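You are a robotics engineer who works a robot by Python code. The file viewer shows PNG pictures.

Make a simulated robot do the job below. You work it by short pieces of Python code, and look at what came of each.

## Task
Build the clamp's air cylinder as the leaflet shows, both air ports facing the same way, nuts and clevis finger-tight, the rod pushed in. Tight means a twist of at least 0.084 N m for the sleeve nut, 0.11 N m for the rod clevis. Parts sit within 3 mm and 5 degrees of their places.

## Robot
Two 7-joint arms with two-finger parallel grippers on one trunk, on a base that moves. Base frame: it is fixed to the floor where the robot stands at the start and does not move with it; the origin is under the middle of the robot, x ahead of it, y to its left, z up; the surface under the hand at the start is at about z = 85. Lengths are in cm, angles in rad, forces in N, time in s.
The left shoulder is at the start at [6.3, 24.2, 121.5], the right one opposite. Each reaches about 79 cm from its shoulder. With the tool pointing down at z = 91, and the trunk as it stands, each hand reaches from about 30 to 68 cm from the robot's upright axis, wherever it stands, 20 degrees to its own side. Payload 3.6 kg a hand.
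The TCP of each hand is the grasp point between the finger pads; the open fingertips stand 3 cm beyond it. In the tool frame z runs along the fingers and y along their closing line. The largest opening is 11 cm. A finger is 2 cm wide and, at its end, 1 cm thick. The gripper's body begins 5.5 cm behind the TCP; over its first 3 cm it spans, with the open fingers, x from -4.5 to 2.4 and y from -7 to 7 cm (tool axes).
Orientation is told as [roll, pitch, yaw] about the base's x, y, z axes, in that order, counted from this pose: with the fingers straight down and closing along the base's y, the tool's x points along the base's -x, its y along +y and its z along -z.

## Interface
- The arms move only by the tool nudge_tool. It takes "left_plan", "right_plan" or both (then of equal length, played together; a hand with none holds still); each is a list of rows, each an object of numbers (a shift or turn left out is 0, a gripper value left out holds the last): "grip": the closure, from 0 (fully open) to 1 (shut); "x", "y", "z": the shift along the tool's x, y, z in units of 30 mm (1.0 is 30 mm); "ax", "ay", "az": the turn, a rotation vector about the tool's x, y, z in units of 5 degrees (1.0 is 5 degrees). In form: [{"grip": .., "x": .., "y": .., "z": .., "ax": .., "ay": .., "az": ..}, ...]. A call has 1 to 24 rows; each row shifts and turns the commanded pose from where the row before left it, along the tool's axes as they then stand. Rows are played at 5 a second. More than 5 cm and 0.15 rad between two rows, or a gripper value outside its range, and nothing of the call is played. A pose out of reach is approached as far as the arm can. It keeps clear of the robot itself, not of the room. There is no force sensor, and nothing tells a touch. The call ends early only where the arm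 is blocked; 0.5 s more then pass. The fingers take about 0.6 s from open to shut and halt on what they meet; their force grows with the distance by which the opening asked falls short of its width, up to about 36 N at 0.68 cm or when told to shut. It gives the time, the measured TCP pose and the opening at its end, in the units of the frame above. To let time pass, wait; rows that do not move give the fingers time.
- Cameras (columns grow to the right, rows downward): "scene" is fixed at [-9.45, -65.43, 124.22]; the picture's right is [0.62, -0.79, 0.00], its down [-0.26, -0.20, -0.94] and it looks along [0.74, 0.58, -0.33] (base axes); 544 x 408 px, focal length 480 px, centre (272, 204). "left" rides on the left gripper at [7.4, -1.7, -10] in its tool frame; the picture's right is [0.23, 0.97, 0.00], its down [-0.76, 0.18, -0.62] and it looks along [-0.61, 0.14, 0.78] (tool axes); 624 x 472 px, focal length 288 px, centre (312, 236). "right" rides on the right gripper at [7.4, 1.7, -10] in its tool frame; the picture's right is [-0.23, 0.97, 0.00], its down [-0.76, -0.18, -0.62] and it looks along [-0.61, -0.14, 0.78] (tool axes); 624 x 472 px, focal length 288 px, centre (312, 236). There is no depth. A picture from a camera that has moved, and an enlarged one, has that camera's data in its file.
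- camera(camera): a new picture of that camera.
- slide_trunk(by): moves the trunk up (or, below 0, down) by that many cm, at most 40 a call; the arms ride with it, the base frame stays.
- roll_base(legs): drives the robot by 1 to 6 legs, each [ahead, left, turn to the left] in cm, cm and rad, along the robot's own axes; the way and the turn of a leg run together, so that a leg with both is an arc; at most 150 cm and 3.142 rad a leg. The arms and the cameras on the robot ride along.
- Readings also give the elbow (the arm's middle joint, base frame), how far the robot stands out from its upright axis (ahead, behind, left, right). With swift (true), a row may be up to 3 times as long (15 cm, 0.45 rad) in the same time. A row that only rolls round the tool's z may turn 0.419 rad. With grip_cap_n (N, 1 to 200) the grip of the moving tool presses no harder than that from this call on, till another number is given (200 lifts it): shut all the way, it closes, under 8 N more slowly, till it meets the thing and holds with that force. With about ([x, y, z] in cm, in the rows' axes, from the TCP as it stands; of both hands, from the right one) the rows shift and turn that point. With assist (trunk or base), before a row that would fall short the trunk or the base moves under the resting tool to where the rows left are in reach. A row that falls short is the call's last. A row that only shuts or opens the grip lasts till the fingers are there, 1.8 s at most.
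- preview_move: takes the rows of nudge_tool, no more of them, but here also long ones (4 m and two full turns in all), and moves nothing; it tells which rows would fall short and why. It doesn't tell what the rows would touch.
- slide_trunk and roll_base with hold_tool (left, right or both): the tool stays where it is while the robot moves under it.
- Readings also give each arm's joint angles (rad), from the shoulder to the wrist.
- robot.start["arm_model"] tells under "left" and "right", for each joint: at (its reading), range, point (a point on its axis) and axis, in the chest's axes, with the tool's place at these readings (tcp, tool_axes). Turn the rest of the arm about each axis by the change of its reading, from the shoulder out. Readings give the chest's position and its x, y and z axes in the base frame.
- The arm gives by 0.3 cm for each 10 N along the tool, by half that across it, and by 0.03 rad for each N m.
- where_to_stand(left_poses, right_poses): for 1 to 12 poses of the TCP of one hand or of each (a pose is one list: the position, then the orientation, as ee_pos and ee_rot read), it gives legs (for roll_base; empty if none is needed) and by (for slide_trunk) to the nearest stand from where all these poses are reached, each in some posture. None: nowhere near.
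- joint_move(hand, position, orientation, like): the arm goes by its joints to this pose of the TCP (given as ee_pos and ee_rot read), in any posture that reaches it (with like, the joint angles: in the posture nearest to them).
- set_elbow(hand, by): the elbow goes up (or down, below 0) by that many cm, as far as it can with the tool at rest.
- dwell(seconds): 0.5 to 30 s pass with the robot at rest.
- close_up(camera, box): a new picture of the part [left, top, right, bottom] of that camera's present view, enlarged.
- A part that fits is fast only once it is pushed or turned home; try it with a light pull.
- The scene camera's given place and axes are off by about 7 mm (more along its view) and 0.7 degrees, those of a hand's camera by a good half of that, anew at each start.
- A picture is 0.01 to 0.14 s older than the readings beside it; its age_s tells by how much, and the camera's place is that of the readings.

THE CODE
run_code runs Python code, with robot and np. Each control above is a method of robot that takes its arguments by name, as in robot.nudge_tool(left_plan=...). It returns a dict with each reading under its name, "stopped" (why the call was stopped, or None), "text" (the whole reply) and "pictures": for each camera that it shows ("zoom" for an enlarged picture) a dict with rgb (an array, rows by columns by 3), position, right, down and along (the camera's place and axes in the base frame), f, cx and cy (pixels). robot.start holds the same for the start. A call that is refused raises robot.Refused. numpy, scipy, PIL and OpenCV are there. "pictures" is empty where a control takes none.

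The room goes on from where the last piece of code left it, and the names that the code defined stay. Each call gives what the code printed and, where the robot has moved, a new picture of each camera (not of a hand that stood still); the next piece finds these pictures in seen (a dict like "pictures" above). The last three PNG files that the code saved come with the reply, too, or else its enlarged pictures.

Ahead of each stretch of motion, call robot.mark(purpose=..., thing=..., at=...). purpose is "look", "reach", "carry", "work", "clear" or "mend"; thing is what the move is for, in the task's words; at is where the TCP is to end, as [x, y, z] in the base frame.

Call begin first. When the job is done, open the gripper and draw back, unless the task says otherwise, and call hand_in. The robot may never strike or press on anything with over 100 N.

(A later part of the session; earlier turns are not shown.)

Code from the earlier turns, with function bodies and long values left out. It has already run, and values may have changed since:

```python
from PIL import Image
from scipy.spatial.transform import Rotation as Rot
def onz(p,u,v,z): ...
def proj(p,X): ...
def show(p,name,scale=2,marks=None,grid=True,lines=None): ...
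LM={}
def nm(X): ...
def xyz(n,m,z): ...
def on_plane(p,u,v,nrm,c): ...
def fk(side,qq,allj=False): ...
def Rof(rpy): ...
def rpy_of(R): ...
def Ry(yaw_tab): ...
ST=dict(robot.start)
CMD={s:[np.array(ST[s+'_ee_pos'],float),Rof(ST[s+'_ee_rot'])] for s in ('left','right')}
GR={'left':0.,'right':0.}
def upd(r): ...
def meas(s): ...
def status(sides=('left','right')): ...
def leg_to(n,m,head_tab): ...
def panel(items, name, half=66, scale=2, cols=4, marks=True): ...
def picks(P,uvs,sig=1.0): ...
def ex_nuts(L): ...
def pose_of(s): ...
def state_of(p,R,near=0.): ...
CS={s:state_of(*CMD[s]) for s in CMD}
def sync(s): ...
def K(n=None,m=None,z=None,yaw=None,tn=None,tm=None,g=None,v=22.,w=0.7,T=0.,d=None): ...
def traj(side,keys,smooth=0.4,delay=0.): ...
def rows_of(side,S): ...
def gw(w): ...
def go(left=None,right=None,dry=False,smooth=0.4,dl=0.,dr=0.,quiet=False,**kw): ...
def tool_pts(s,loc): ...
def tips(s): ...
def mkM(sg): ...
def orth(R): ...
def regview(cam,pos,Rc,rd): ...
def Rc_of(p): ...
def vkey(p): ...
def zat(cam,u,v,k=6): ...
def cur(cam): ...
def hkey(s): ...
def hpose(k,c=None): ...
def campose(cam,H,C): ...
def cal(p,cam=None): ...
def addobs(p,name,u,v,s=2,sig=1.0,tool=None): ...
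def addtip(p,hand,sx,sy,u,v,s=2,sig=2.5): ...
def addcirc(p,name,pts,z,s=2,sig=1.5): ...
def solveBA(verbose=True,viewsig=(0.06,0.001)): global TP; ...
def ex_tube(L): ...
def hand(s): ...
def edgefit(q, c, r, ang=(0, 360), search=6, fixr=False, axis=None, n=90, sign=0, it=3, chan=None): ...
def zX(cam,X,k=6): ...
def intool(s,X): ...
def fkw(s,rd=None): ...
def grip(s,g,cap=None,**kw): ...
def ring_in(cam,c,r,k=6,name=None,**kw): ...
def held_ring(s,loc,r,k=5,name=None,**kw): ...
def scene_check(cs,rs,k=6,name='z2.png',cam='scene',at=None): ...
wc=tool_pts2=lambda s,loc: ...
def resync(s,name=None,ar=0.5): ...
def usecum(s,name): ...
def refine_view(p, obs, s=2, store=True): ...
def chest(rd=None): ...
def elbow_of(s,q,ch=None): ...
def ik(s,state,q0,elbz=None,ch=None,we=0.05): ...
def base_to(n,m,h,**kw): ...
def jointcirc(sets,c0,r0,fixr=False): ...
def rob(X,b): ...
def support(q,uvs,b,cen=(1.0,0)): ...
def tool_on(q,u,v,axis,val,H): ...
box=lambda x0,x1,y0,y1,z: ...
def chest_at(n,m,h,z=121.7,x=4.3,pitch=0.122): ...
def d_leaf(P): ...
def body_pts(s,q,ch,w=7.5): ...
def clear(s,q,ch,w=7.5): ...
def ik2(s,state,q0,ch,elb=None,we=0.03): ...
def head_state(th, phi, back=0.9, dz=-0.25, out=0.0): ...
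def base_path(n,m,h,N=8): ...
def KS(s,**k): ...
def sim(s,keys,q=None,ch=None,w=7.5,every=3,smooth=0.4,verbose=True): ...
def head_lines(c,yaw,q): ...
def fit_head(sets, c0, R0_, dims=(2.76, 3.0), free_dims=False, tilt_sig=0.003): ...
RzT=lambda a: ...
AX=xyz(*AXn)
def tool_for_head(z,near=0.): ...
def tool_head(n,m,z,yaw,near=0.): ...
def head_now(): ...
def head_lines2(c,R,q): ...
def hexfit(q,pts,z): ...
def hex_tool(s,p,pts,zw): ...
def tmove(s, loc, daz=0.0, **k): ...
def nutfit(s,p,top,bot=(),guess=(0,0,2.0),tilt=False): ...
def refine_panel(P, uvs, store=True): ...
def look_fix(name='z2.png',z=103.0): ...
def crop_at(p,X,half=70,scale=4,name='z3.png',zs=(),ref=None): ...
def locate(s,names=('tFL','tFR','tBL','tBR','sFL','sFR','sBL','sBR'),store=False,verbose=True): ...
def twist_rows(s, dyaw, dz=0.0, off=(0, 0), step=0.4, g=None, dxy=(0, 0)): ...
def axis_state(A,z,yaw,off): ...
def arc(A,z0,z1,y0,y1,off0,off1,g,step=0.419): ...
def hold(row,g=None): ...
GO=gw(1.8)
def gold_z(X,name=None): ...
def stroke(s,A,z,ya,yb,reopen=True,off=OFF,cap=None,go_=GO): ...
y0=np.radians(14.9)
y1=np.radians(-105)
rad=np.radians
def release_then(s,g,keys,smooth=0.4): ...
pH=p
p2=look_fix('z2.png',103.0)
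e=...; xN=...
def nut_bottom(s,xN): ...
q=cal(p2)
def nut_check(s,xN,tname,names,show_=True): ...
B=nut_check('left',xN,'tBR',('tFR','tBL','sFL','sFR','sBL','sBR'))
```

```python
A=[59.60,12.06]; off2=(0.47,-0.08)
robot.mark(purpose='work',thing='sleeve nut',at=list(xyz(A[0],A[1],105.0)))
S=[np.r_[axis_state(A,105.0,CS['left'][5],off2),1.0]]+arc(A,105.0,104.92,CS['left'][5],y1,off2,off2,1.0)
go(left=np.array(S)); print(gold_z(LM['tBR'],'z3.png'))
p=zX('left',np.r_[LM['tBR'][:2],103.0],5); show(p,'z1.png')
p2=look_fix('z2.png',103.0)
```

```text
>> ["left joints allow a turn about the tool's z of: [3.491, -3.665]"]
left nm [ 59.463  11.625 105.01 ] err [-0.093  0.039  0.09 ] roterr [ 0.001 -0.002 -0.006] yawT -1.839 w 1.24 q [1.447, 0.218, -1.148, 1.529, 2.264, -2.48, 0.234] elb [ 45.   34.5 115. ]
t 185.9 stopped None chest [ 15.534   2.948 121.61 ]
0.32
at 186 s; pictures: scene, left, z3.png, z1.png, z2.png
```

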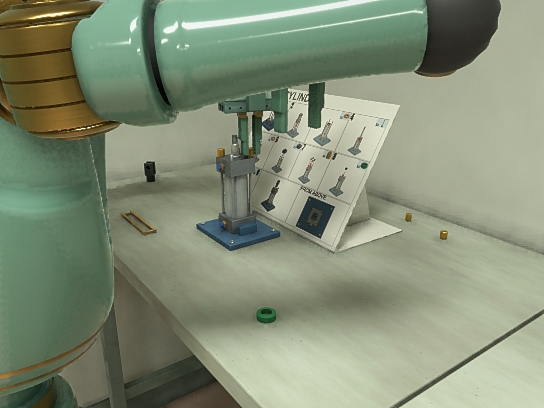

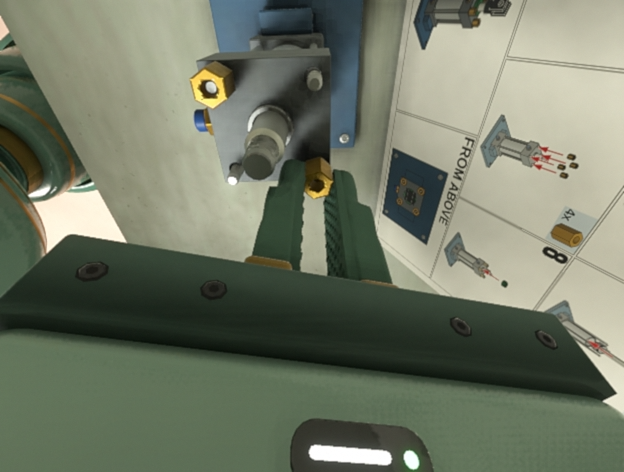

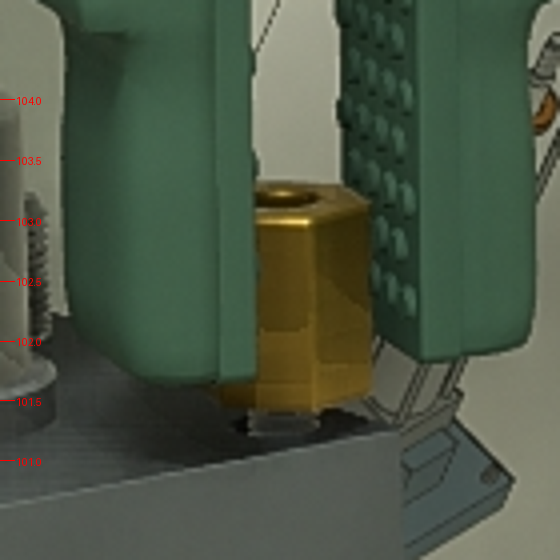

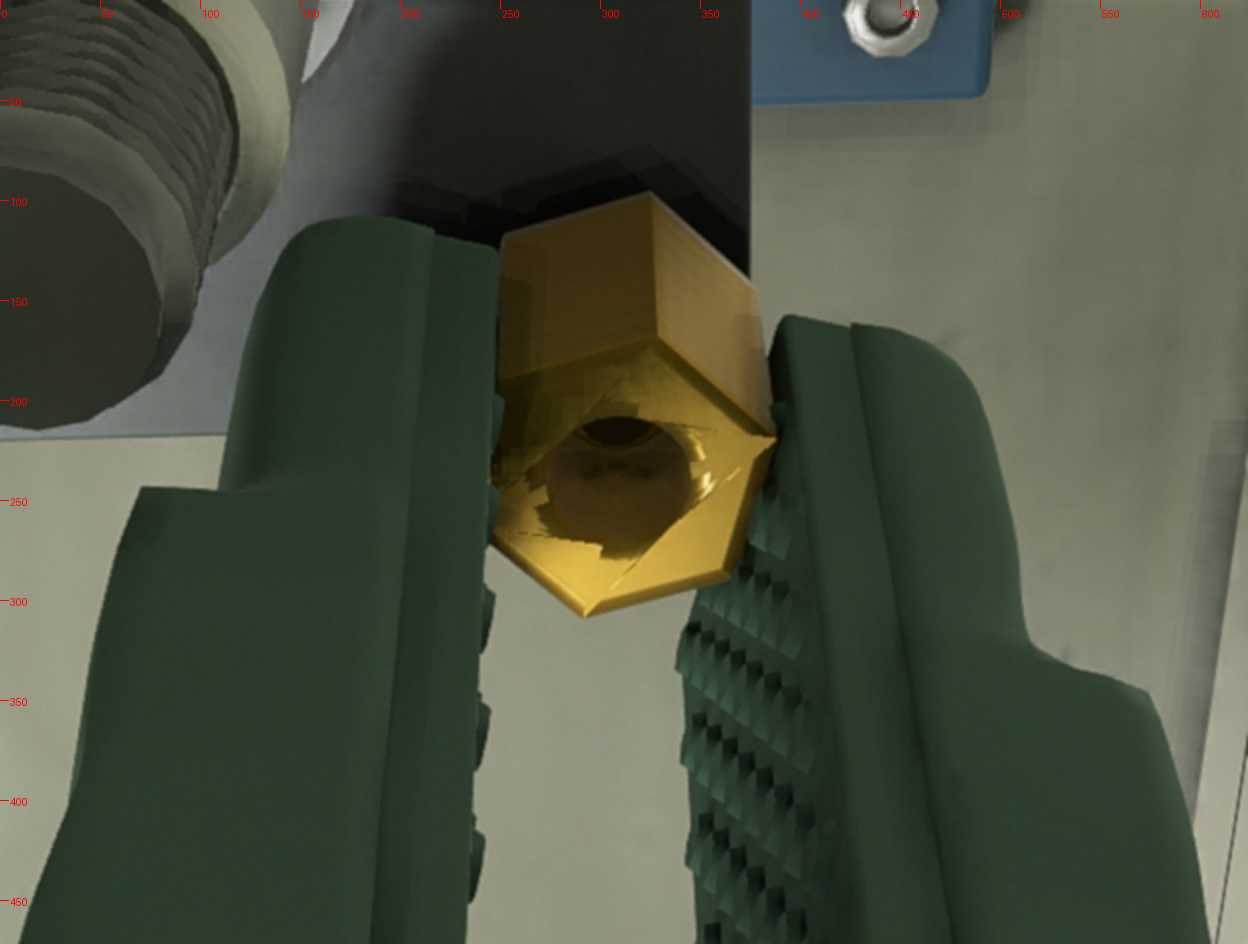

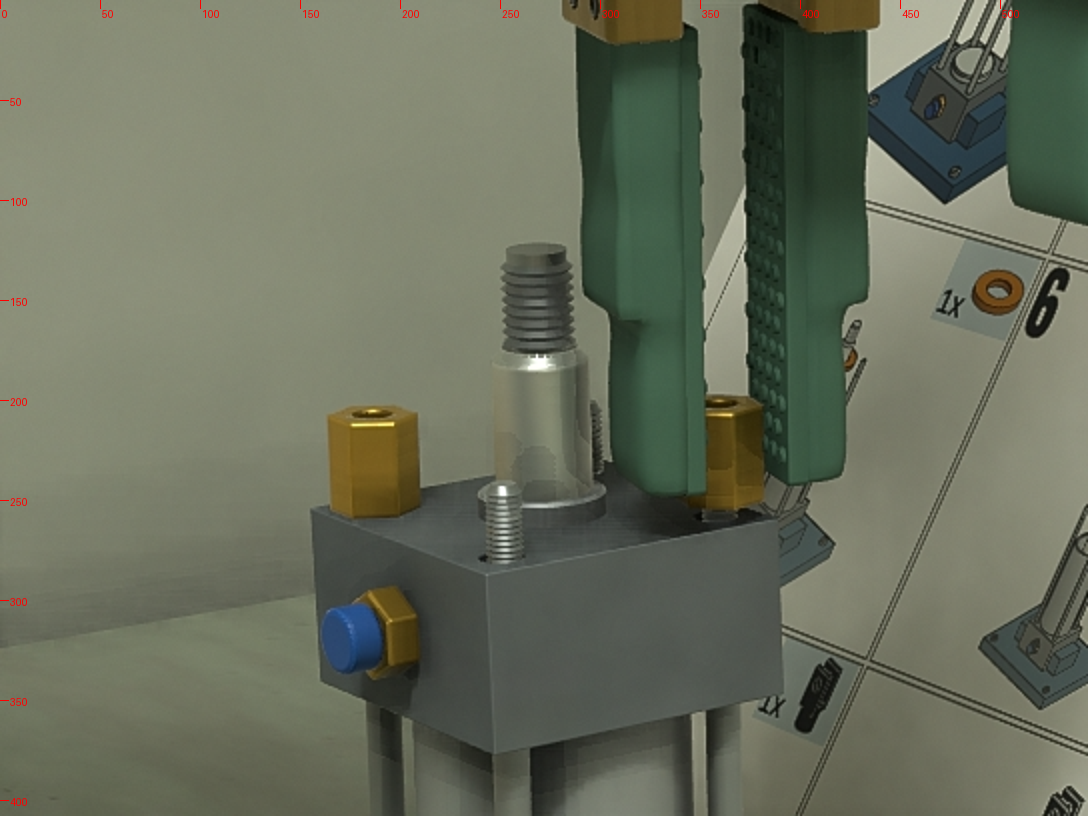

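```python
for i in range(8):
    stroke('left',A,105.0,y0,y1,off=off2,cap=16); gz=gold_z(LM['tBR'],'z3.png'); print('gap',gz)
    if ST['left_gripper_width']>1.29 or (i==2 and gz>0.29): break
p=zX('left',np.r_[LM['tBR'][:2],103.0],5); show(p,'z1.png')
```

```text
Traceback (most recent call last):
  File "code108", line 3, in <module>
    stroke('left',A,105.0,y0,y1,off=off2,cap=16); gz=gold_z(LM['tBR'],'z3.png'); print('gap',gz)
    ~~~~~~^^^^^^^^^^^^^^^^^^^^^^^^^^^^^^^^^^^^^^
  File "code87", line 19, in stroke
    with contextlib.redirect_stdout(io.StringIO()) as b: r=go(**{s:np.array(S)},quiet=True,**kw)
                                                           ~~^^^^^^^^^^^^^^^^^^^^^^^^^^^^^^^^^^^
  File "code20", line 50, in go
    r=robot.nudge_tool(**{s+'_plan':rows[s][i:i+24] for s in S},**kw); upd(r)
Refused: row 9 steps farther than a row can; nothing moved
at 186 s; pictures: scene
```

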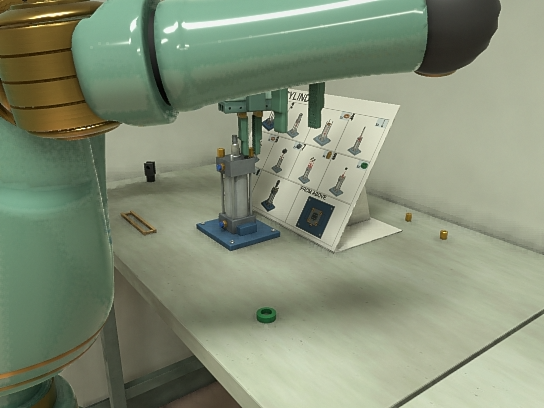

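```python
print(y0,y1,CS['left'])
S=[]; st=np.r_[CS['left'],GR['left']]
S+=hold(st,GO); S+=arc(A,CS['left'][2],105.0,CS['left'][5],y0,off2,off2,GO); S+=hold(S[-1]); S+=hold(S[-1],1.0); S+=arc(A,105.0,105.0,y0,y1,off2,off2,1.0)
for r in rows_of('left',np.array(S)): print({k:round(v,4) for k,v in r.items()})
```

```text
0.26005405854715513 -1.8325957145940461 [ 59.556  11.585 104.92    0.      0.     -1.833]
{'grip': 0.8364, 'x': 0.0, 'y': 0.0, 'z': 0.0, 'ax': 0.0, 'ay': 0.0, 'az': 0.0}
{'grip': 0.8364, 'x': 0.0244, 'y': 0.0614, 'z': -0.0053, 'ax': 0.0, 'ay': 0.0, 'az': -4.796}
{'grip': 0.8364, 'x': 0.0244, 'y': 0.0614, 'z': -0.0053, 'ax': 0.0, 'ay': 0.0, 'az': -4.796}
{'grip': 0.8364, 'x': 0.0244, 'y': 0.0614, 'z': -0.0053, 'ax': 0.0, 'ay': 0.0, 'az': -4.796}
{'grip': 0.8364, 'x': 0.0244, 'y': 0.0614, 'z': -0.0053, 'ax': 0.0, 'ay': 0.0, 'az': -4.796}
{'grip': 0.8364, 'x': 0.0244, 'y': 0.0614, 'z': -0.0053, 'ax': 0.0, 'ay': 0.0, 'az': -4.796}
{'grip': 0.8364, 'x': 0.0, 'y': 0.0, 'z': 0.0, 'ax': 0.0, 'ay': 0.0, 'az': 0.0}
{'grip': 1.0, 'x': 0.0, 'y': 0.0, 'z': 0.0, 'ax': 0.0, 'ay': 0.0, 'az': 0.0}
{'grip': 1.0, 'x': 0.0027, 'y': -0.066, 'z': 0.0, 'ax': 0.0, 'ay': 0.0, 'az': 4.796}
{'grip': 1.0, 'x': 0.0027, 'y': -0.066, 'z': 0.0, 'ax': 0.0, 'ay': 0.0, 'az': 4.796}
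{'grip': 1.0, 'x': 0.0027, 'y': -0.066, 'z': 0.0, 'ax': 0.0, 'ay': 0.0, 'az': 4.796}
{'grip': 1.0, 'x': 0.0027, 'y': -0.066, 'z': 0.0, 'ax': 0.0, 'ay': 0.0, 'az': 4.796}
{'grip': 1.0, 'x': 0.0027, 'y': -0.066, 'z': 0.0, 'ax': 0.0, 'ay': 0.0, 'az': 4.796}
at 186 s; pictures: none, as the robot has not moved
```

```python
off2=(0.45,-0.07)
for i in range(8):
    stroke('left',A,105.0,y0,y1,off=off2,cap=16); gz=gold_z(LM['tBR'],'z3.png'); print('gap',gz)
    if ST['left_gripper_width']>1.29 or (i==2 and gz>0.29): break
p=zX('left',np.r_[LM['tBR'][:2],103.0],5); show(p,'z1.png')
```

```text
w 1.25 lag -0.0065 err [-0.08  0.03  0.02] t 190.0 elb [ 45.  35. 115.] gap 0.253
w 1.25 lag -0.0045 err [-0.07 -0.09 -0.11] t 194.0 elb [ 44.  35. 115.] gap 0.253
w 1.25 lag -0.0005 err [-0.07 -0.05 -0.11] t 198.4 elb [ 45.  35. 116.] gap 0.187
w 1.25 lag -0.0065 err [-0.08 -0.07 -0.14] t 202.5 elb [ 45.  35. 116.] gap 0.153
w 1.25 lag -0.0065 err [-0.12 -0.16 -0.02] t 206.2 elb [ 45.  35. 115.] gap 0.153
w 1.25 lag -0.0055 err [ 0.07  0.01 -0.05] t 210.3 elb [ 45.  35. 116.] gap 0.12
w 1.25 lag -0.0065 err [-0.06  0.03  0.01] t 214.4 elb [ 45.  35. 116.] gap 0.054
w 1.25 lag -0.0045 err [ 0.01 -0.17  0.02] t 218.9 elb [ 45.  35. 116.] gap 0.054
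at 219 s; pictures: scene, z3.png, z1.png
```

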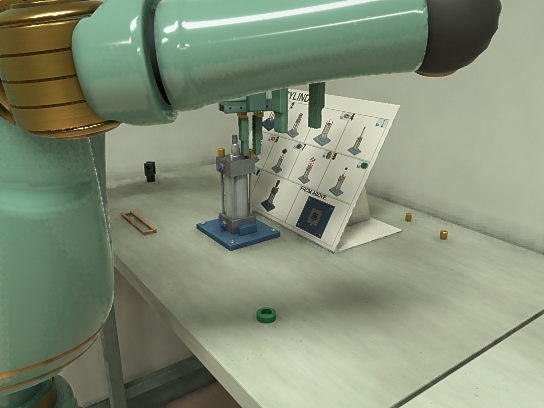

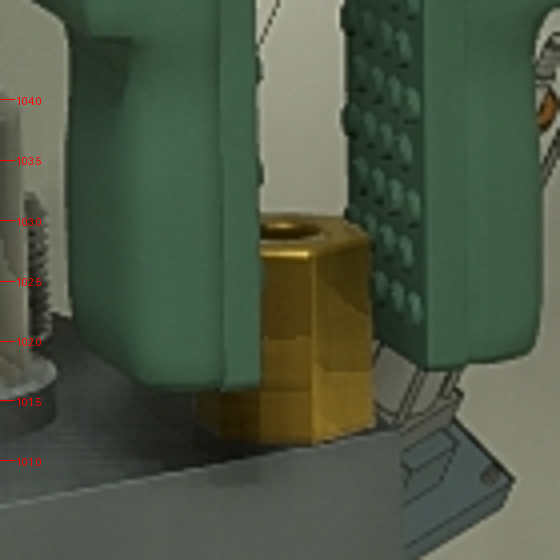

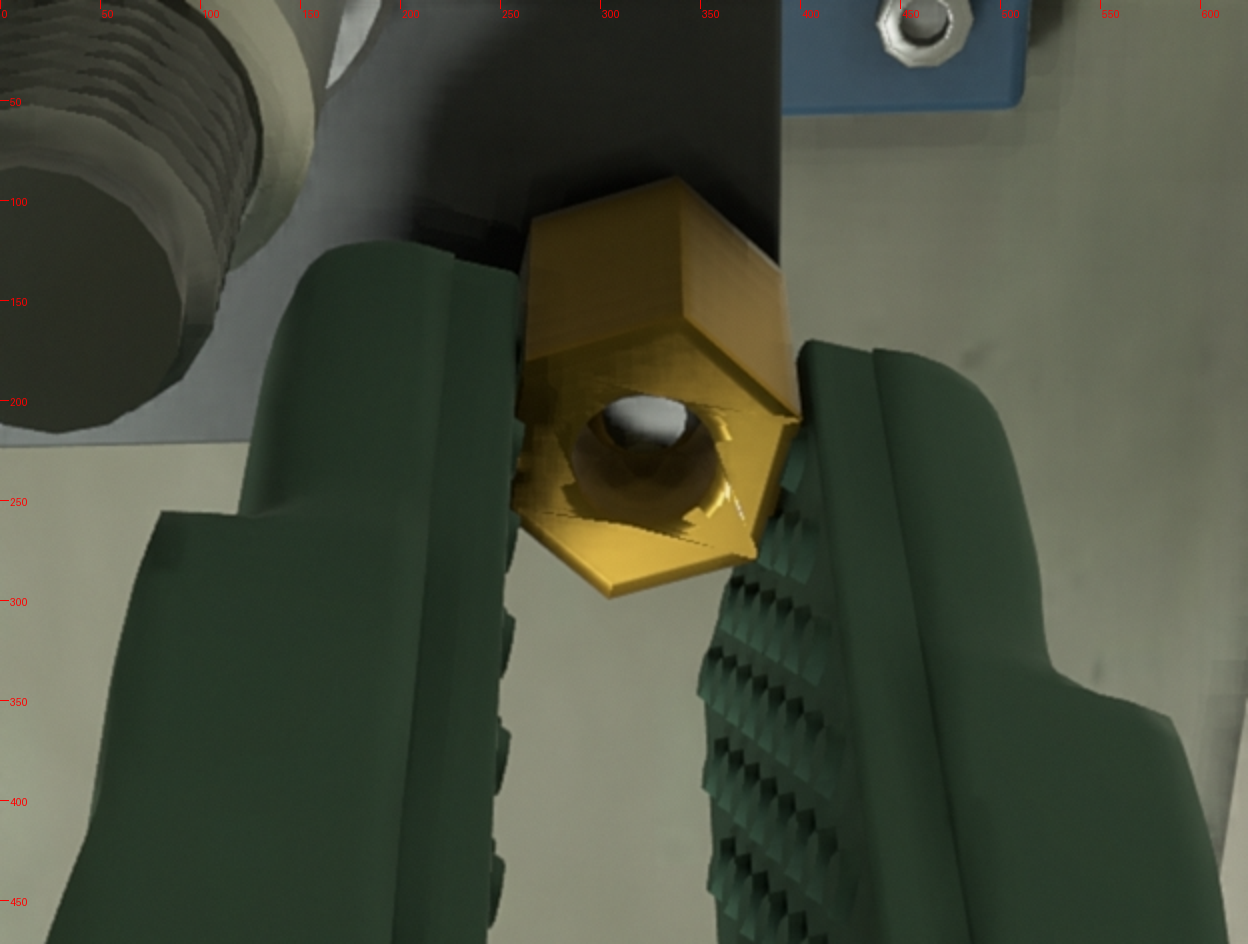

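```python
pics=[]
for i in range(3):
    stroke('left',A,105.0,y0,y1,off=off2); gz=gold_z(LM['tBR'],'z3.png'); print('gap',gz)
    pics.append(Image.open('z3.png').copy())
    lag=state_of(*meas('left'),y1)[5]-y1
    if ST['left_gripper_width']>1.28 or lag>0.002: break
W=Image.new('RGB',(560*len(pics),560)); [W.paste(im,(560*i,0)) for i,im in enumerate(pics)]; W.save('z3.png')
p=zX('left',np.r_[LM['tBR'][:2],103.0],5); show(p,'z1.png')
```

```text
w 1.25 lag -0.0035 err [-0.04 -0.01  0.07] t 223.0 elb [ 45.  35. 116.] gap 0.02
w 1.25 lag -0.0055 err [-0.05 -0.07  0.06] t 227.4 elb [ 45.  35. 116.] gap -0.013
w 1.25 lag 0.0045 err [-0.04 -0.05  0.06] t 231.3 elb [ 45.  35. 116.] gap -0.046
at 231 s; pictures: scene, z3.png, z1.png
```

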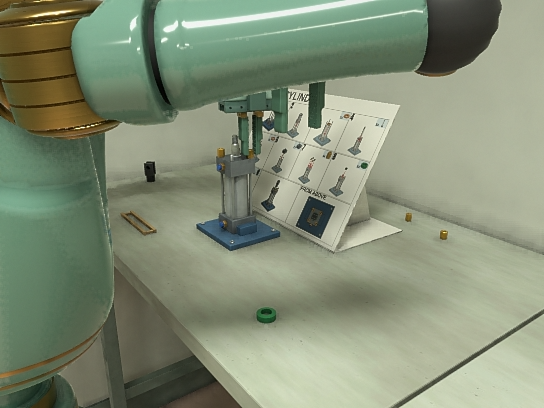

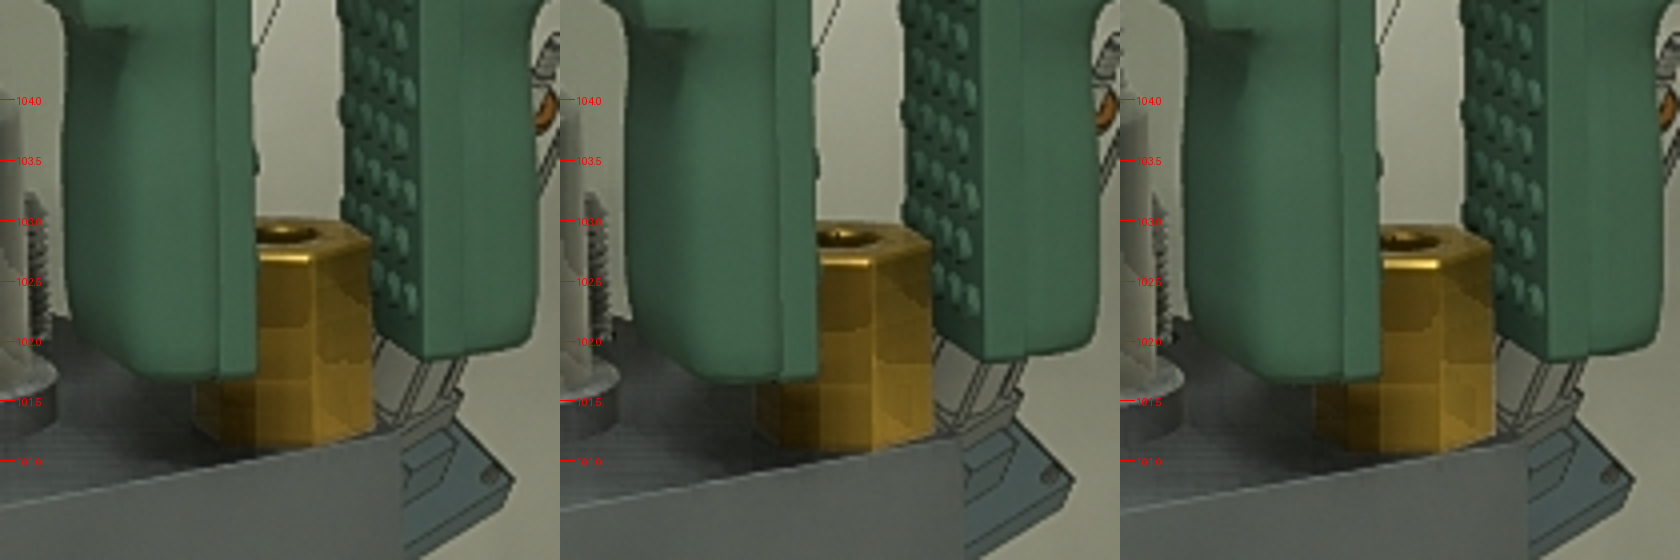

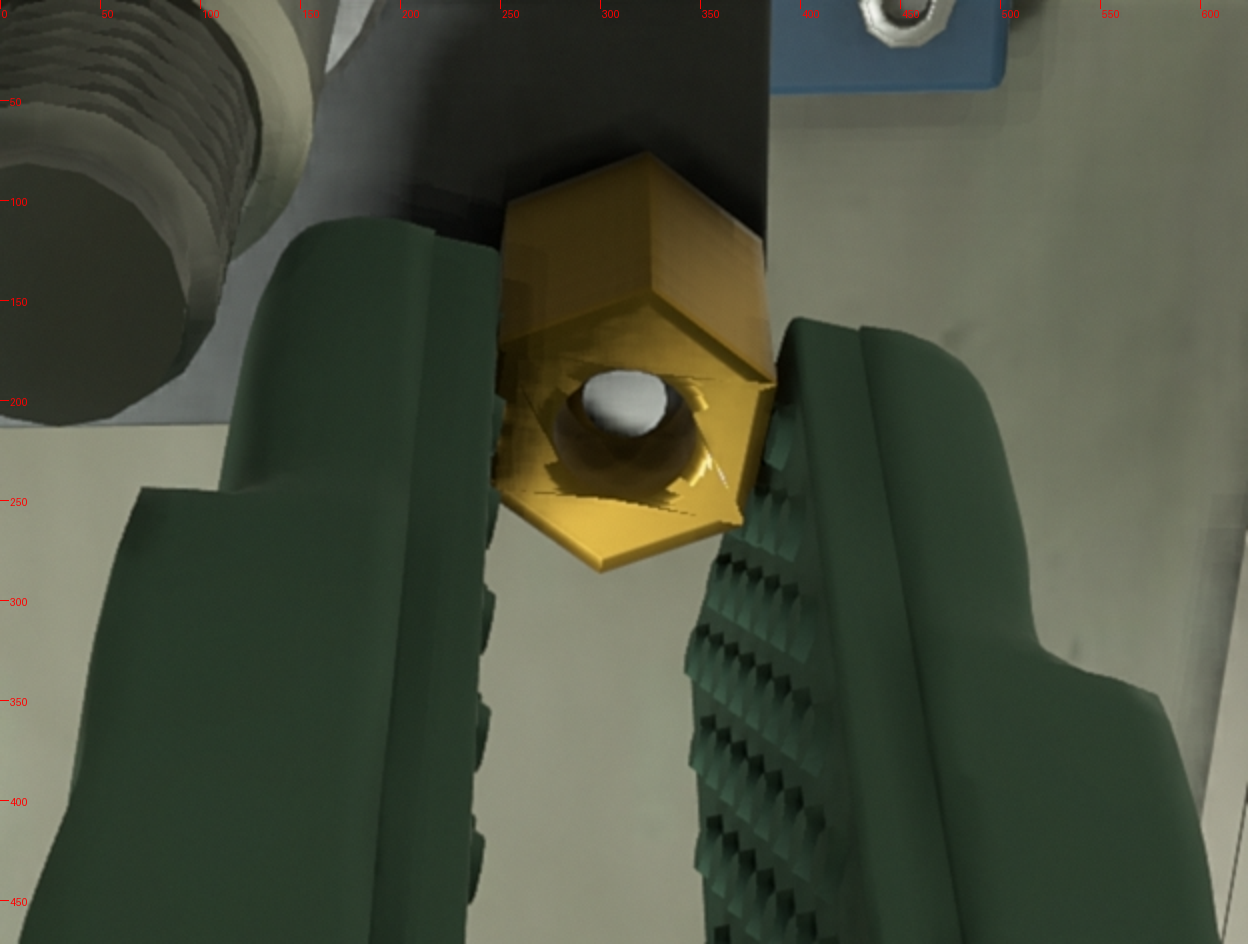

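```python
go(left=np.array(arc(A,105.0,105.0,y1,y1-0.14,off2,off2,1.0,step=0.07)))
print(gold_z(LM['tBR'],'z3.png'))
p=zX('left',np.r_[LM['tBR'][:2],103.0],5); show(p,'z1.png')
```

```text
>> ["left joints allow a turn about the tool's z of: [3.316, -3.84]"]
left nm [ 59.467  11.469 104.99 ] err [-0.021 -0.149 -0.01 ] roterr [-0.002  0.008  0.003] yawT -1.97 w 1.26 q [1.456, 0.229, -1.164, 1.525, 2.26, -2.442, 0.073] elb [ 44.7  35.  115.3]
t 232.0 stopped None chest [ 15.473   3.014 121.7  ]
-0.046
at 232 s; pictures: scene, left, z3.png, z1.png
```

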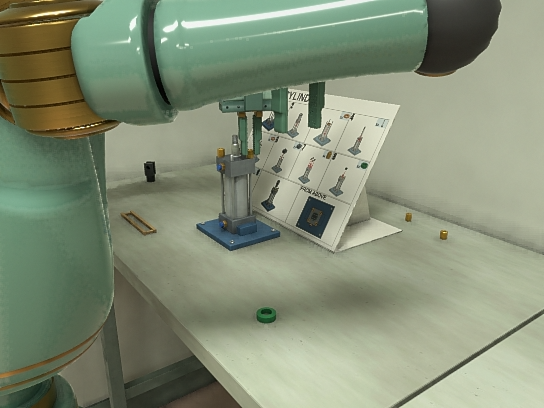

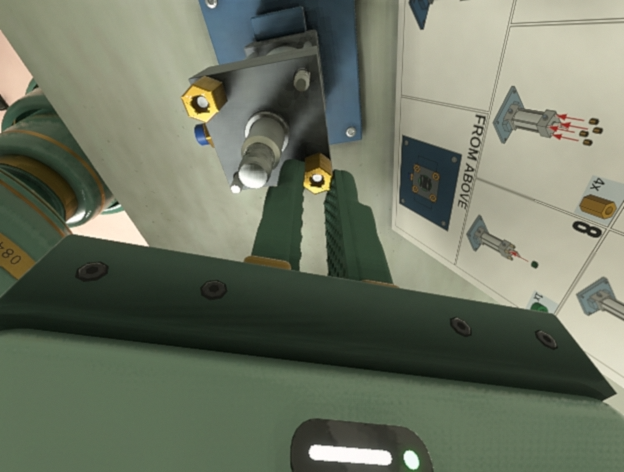

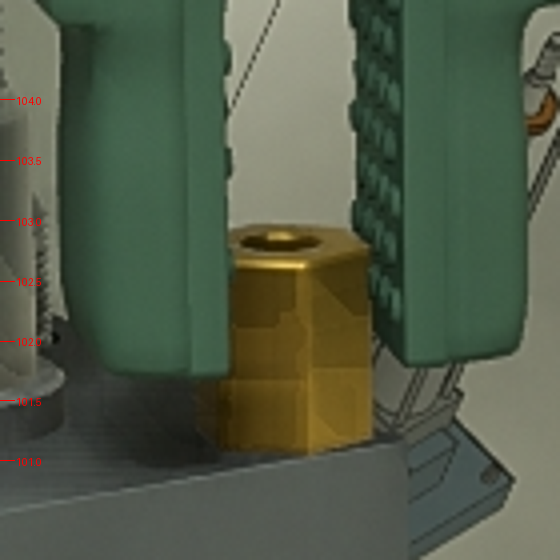

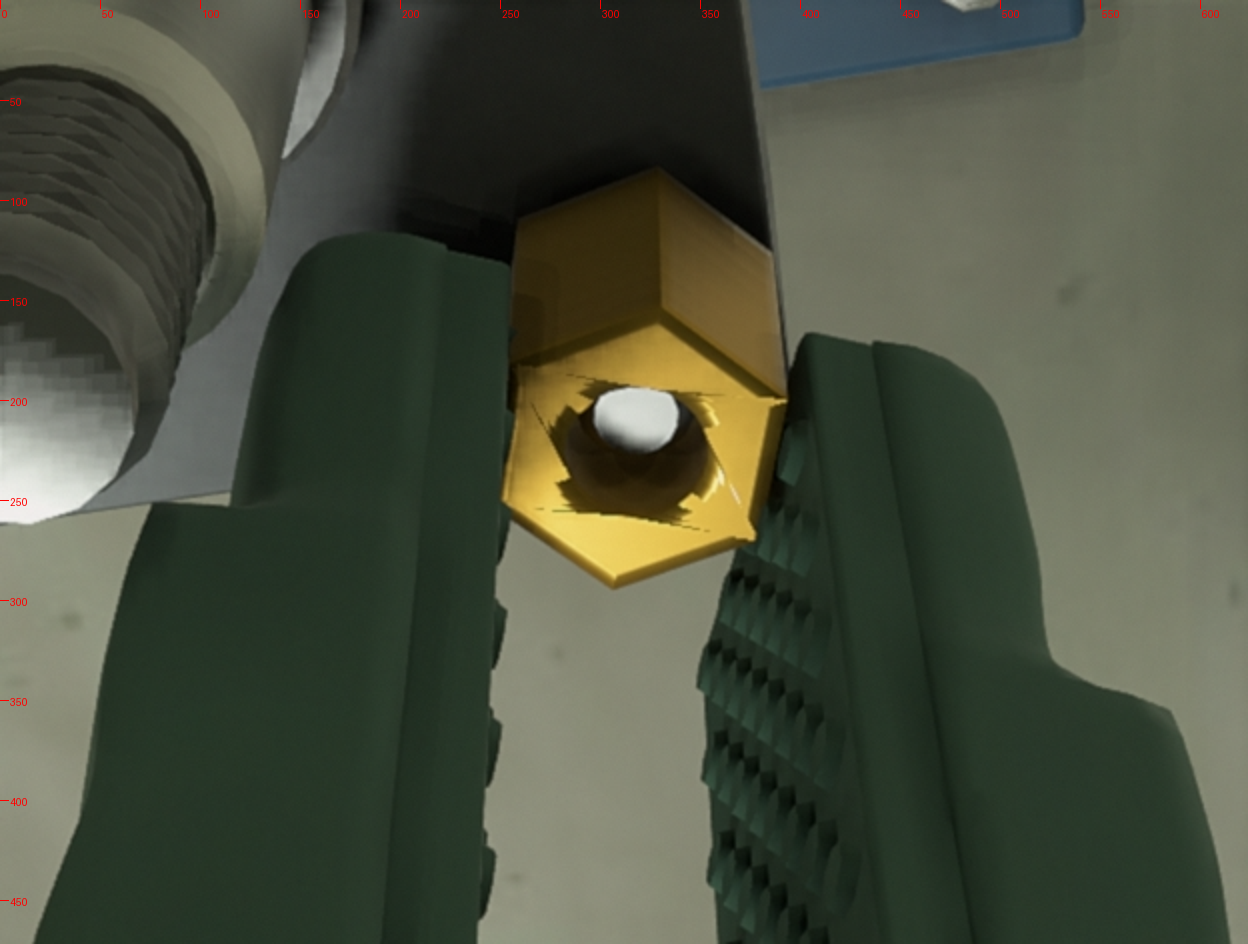

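```python
stroke('left',A,105.0,rad(-48),rad(-88),off=off2); gz=gold_z(LM['tBR'],'z3.png'); print('gap',gz)
p=zX('left',np.r_[LM['tBR'][:2],103.0],5); show(p,'z1.png')
```

```text
w 1.4 lag 0.0018 err [-0.02  0.08  0.06] t 235.3 elb [ 45.  36. 117.] gap -0.046
at 235 s; pictures: scene, left, z3.png, z1.png
```

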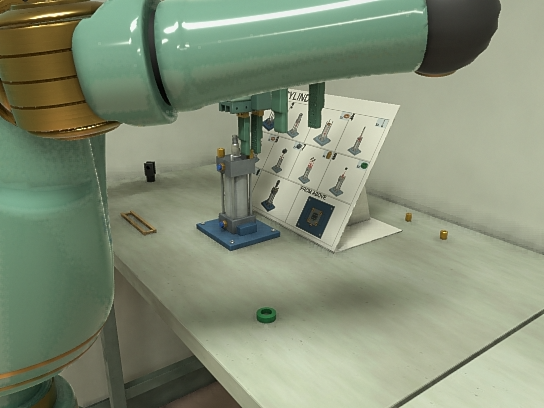

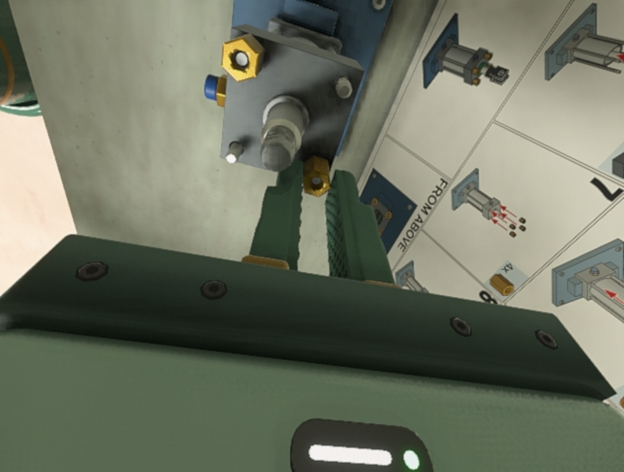

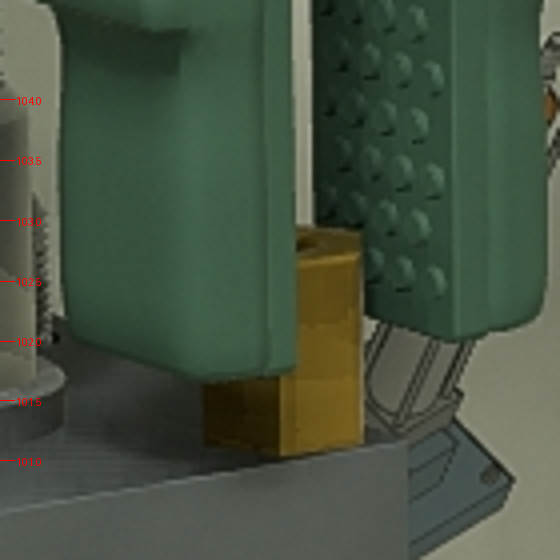

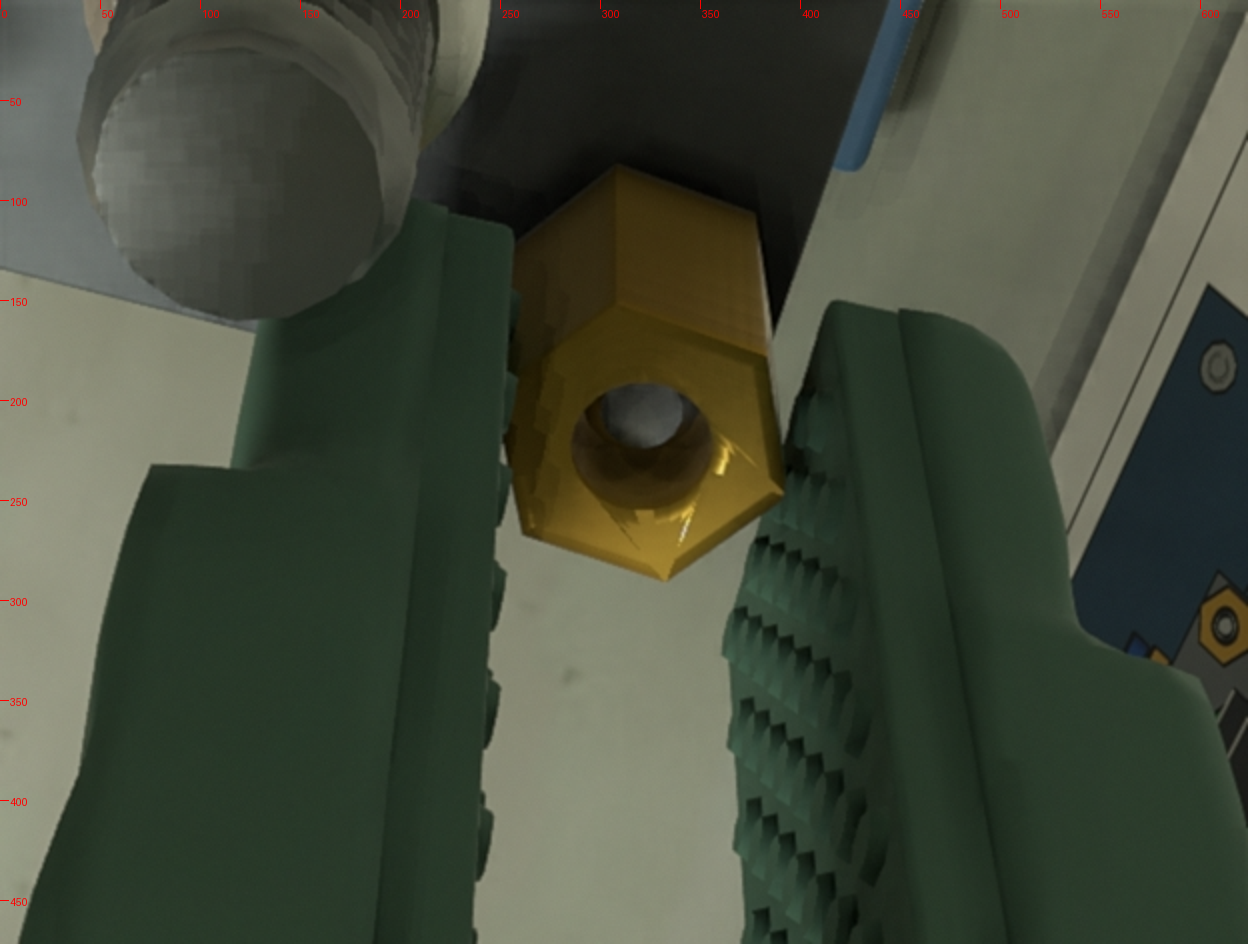

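```python
print({k:v for k,v in ST.items() if k not in('text','pictures')})
p=robot.close_up(camera='scene',box=[0,258,200,408])['pictures']['zoom']; p['cam']='scene'; vkey(p); show(p,'z1.png'); pLeg=p
pr=cur('right'); show(pr,'z2.png')
```

```text
{'stopped': None, 't': 235.3, 'left_ee_pos': [60.53, -5.79, 105.06], 'left_ee_rot': [-0.003, -0.003, -1.823], 'left_gripper_width': 1.4, 'left_joint angles': [1.518, 0.248, -1.244, 1.524, 2.244, -2.33, 0.442], 'left_elbow': [53.31, 21.33, 116.83], 'right_ee_pos': [47.39, -25.71, 114.08], 'right_ee_rot': [-0.001, 0.002, -1.861], 'right_gripper_width': 5.12, 'right_joint angles': [1.836, 0.785, -1.344, 2.054, -2.147, 2.278, -0.979], 'right_elbow': [32.87, -49.78, 125.14], 'trunk travel left (down, up)': [-33.0, 43.3], 'robot x, y, heading': [11.32, -1.09, -0.183], 'stands out': [55.1, 31.5, 36.1, 51.0], 'chest position': [15.75, -1.55, 121.63], 'chest axes': [[0.976, -0.1801, -0.1222], [0.1815, 0.9834, 0.0], [0.1201, -0.0222, 0.9925]], 'arm_model': {'left': {'at': [2.39808, 0.48887, -1.76383, 1.79385, 2.83633, -1.94273, 1.88321], 'range': [[-1.15192, 2.96706], [-0.40143, 2.56563], [-2.56563, 2.56563], [0.03491, 2.51327], [-2.86234, 2.86234], [-2.86234, 2.86234], [-3.00197, 3.00197]], 'point': [[1.94, 17.38, 0.02], [1.94, 24.18, 0.02], [7.53, 28.57, 6.1], [21.89, 36.3, 20.92], [26.74, 28.34, 23.46], [32.8, 9.75, 24.65], [33.48, 9.75, 19.19]], 'axis': [[0.0, -1.0, 0.0001], [-0.7364, 0.0001, 0.6765], [-0.5973, -0.4696, -0.6501], [0.6618, 0.1693, -0.7303], [-0.3097, 0.9489, -0.0607], [-0.8792, 0.2655, 0.3957], [-0.1222, 0.0001, 0.9925]], 'slides': [False, False, False, False, False, False, False], 'tcp': [35.12, 9.75, 5.79], 'tool_axes': [[-0.9925, -0.0008, -0.1222], [-0.0008, 1.0, -0.0002], [0.1222, -0.0001, -0.9925]]}, 'right': {'at':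 [2.10609, 0.8861, -1.57813, 1.96576, -1.97362, 2.18794, -2.79811], 'range': [[-1.15192, 2.96706], [-0.40143, 2.56563], [-2.56563, 2.56563], [0.03491, 2.51327], [-2.86234, 2.86234], [-2.86234, 2.86234], [-3.00197, 3.00197]], 'point': [[1.94, -17.36, 0.02], [1.94, -24.16, 0.02], [7.03, -31.41, 3.05], [20.86, -46.48, 11.23], [26.84, -39.73, 14.71], [34.85, -22.46, 19.31], [35.52, -22.47, 13.85]], 'axis': [[0.0, -1.0, 0.0001], [0.5106, -0.0001, -0.8598], [0.5438, -0.7746, 0.323], [-0.5057, 0.0046, 0.8627], [0.4089, 0.8818, 0.235], [-0.2289, 0.8151, -0.5321], [0.1215, -0.0003, -0.9926]], 'slides': [False, False, False, False, False, False, False], 'tcp': [37.16, -22.47, 0.45], 'tool_axes': [[-0.9926, -0.0003, -0.1215], [-0.0003, 1.0, -0.0003], [0.1215, -0.0003, -0.9926]]}}, "left joints allow a turn about the tool's z of": [3.665, -3.491], "right joints allow a turn about the tool's z of": [4.363, -2.094], 'cut short': 'leg 1'}
at 235 s; pictures: z1.png, z2.png
```

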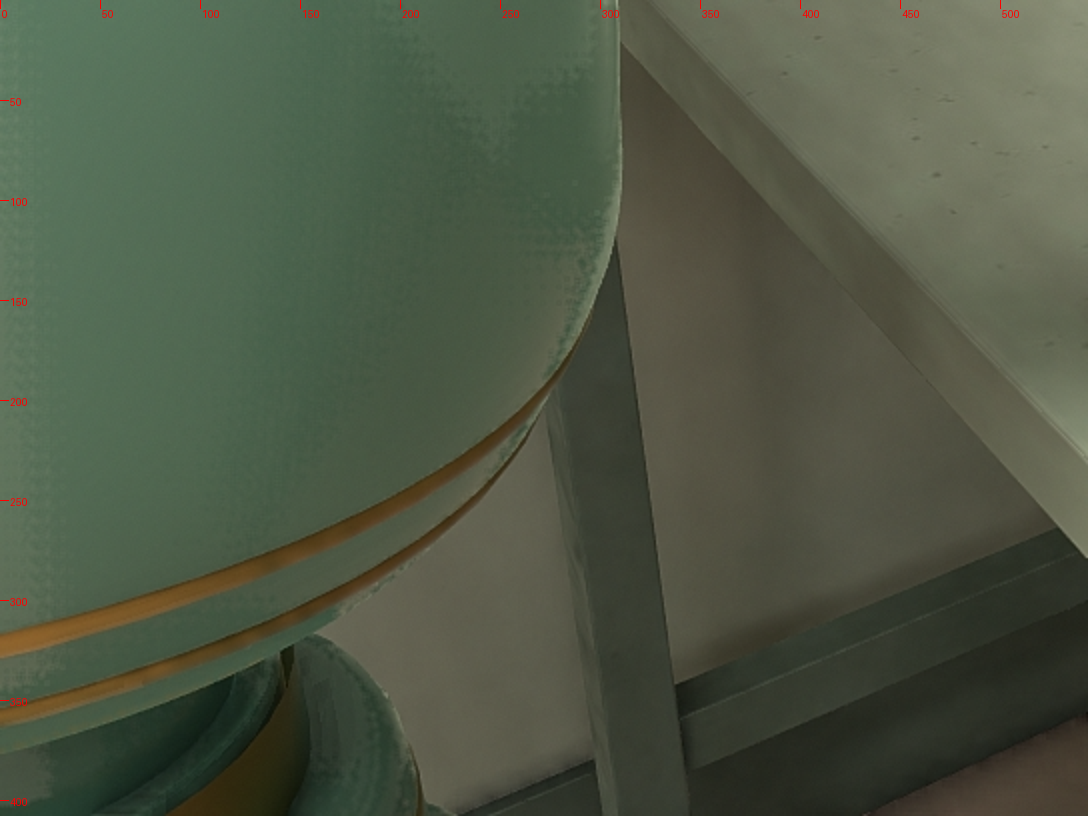

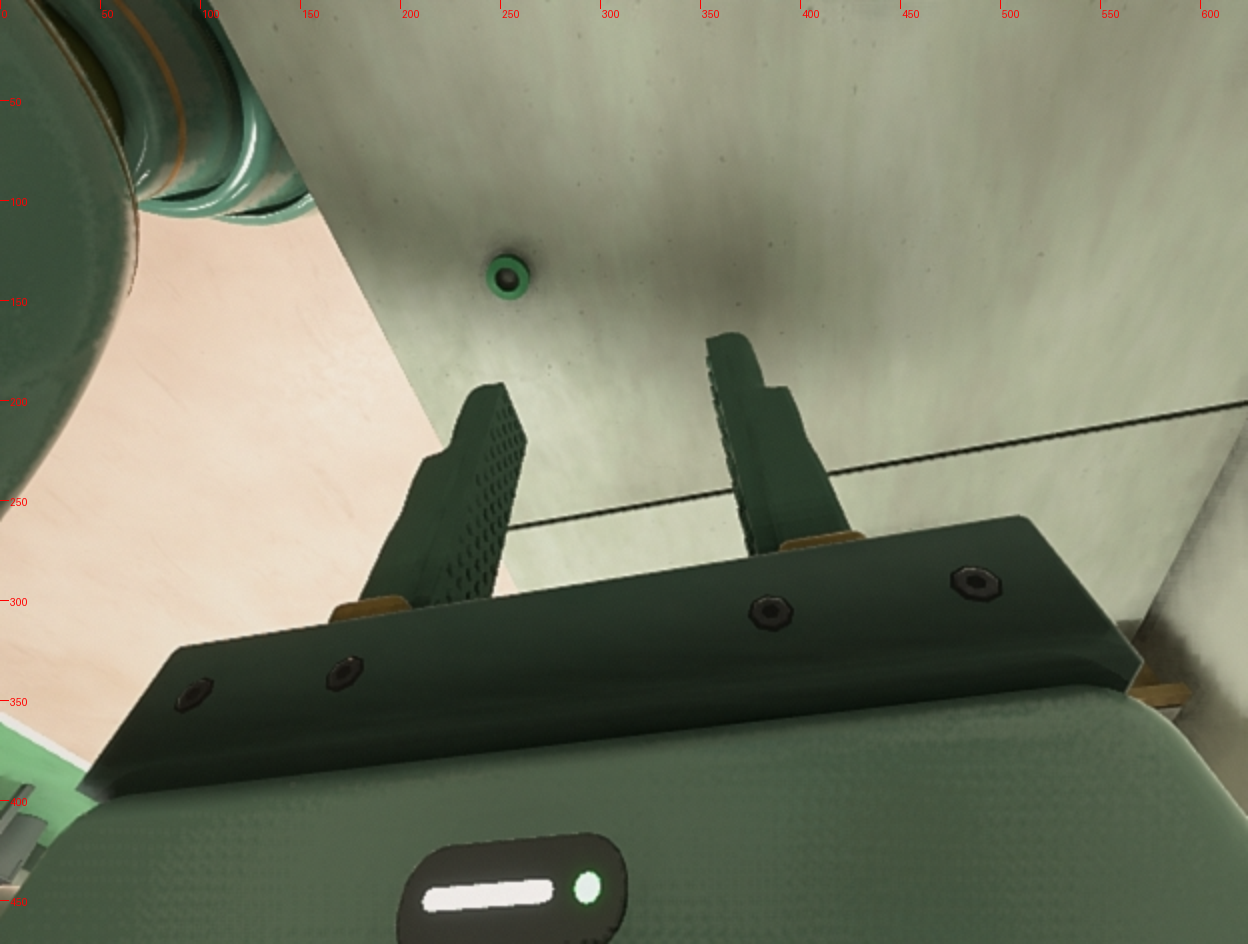

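```python
q=cal(pLeg); C=nm(q['position'])
def hit(q,u,v,ax,val):
    X=nm(onz(q,u/2,v/2,50.)); C=nm(q['position']); d=X-C; return (C+d*(val-C[ax])/d[ax]).round(1)
for mm in (58,60,62,64): print(mm,[hit(q,u,v,1,mm) for u,v in [(548,425),(578,425),(640,425)]])
qr=cal(pr)
for zz in (5,15,25,35): 
    P=np.array([nm(onz(qr,u/2,v/2,zz))[:2] for u,v in [(210,217),(260,224),(312,205)]]); print(zz,P.round(1).tolist(),np.linalg.norm(P-[11.16,2.17],axis=1).round(1))
for zz in (35,45,55,65): 
    P=np.array([nm(onz(qr,u/2,v/2,zz))[:2] for u,v in [(140,205),(190,217),(245,190),(265,140)]]); print(zz,P.round(1).tolist(),np.linalg.norm(P-[11.16,2.17],axis=1).round(1))
p=zat('right',110,80,3); show(p,'z1.png')
p=zat('left',30,100,3); show(p,'z2.png')
print(robot.start['text'][:1500])
```

```text
58 [array([38. , 58. , 42.9]), array([39.5, 58. , 42.3]), array([42.6, 58. , 41. ])]
60 [array([38.4, 60. , 41.6]), array([39.9, 60. , 41. ]), array([43.2, 60. , 39.6])]
62 [array([38.9, 62. , 40.3]), array([40.4, 62. , 39.6]), array([43.7, 62. , 38.3])]
64 [array([39.4, 64. , 38.9]), array([40.9, 64. , 38.3]), array([44.3, 64. , 36.9])]
5 [[-31.3, -14.9], [-22.5, -18.3], [-10.6, -17.5]] [45.7 39.4 29.3]
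15 [[-24.1, -13.9], [-16.0, -17.1], [-5.1, -16.3]] [38.7 33.3 24.6]
25 [[-16.8, -13.0], [-9.5, -15.8], [0.4, -15.2]] [31.8 27.4 20.4]
35 [[-9.6, -12.1], [-3.1, -14.6], [5.9, -14.0]] [25.2 22.  17. ]
35 [[-18.4, -8.3], [-12.5, -11.4], [-2.3, -10.0], [4.2, -5.1]] [31.4 27.2 18.2 10.1]
45 [[-10.2, -7.8], [-4.9, -10.5], [4.1, -9.3], [9.9, -5.0]] [23.6 20.5 13.5  7.3]
55 [[-2.0, -7.2], [2.6, -9.6], [10.5, -8.6], [15.6, -4.8]] [16.2 14.6 10.8  8.3]
65 [[6.2, -6.7], [10.1, -8.8], [16.9, -7.9], [21.2, -4.6]] [10.2 11.  11.6 12.2]
t: 0.0
left_ee_pos: [40.05, 9.75, 123.2]
left_ee_rot: [-0.001, 0.0, 0.0]
left_gripper_width: 10.97
left_joint angles: [2.398, 0.489, -1.765, 1.794, 2.836, -1.943, 1.883]
left_elbow: [28.78, 36.49, 140.14]
right_ee_pos: [41.44, -22.5, 117.62]
right_ee_rot: [-0.001, 0.0, 0.001]
right_gripper_width: 10.99
right_joint angles: [2.107, 0.887, -1.578, 1.965, -1.974, 2.189, -2.798]
right_elbow: [26.48, -46.28, 130.47]
trunk travel left (down, up): [-33.1, 43.2]
robot x, y, heading: [0.26, -0.01, -0.0]
stands out: [47.0, 27.0, 42.7, 52.8]
chest position: [4.38, -0.02, 121.78]
chest axes: [[0.9926, 0.0, -0.1217], [0.0, 1.0, 0.0001], [0.1217, -0.0001, 0.9926]]
at 235 s; pictures: z1.png, z2.png
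```

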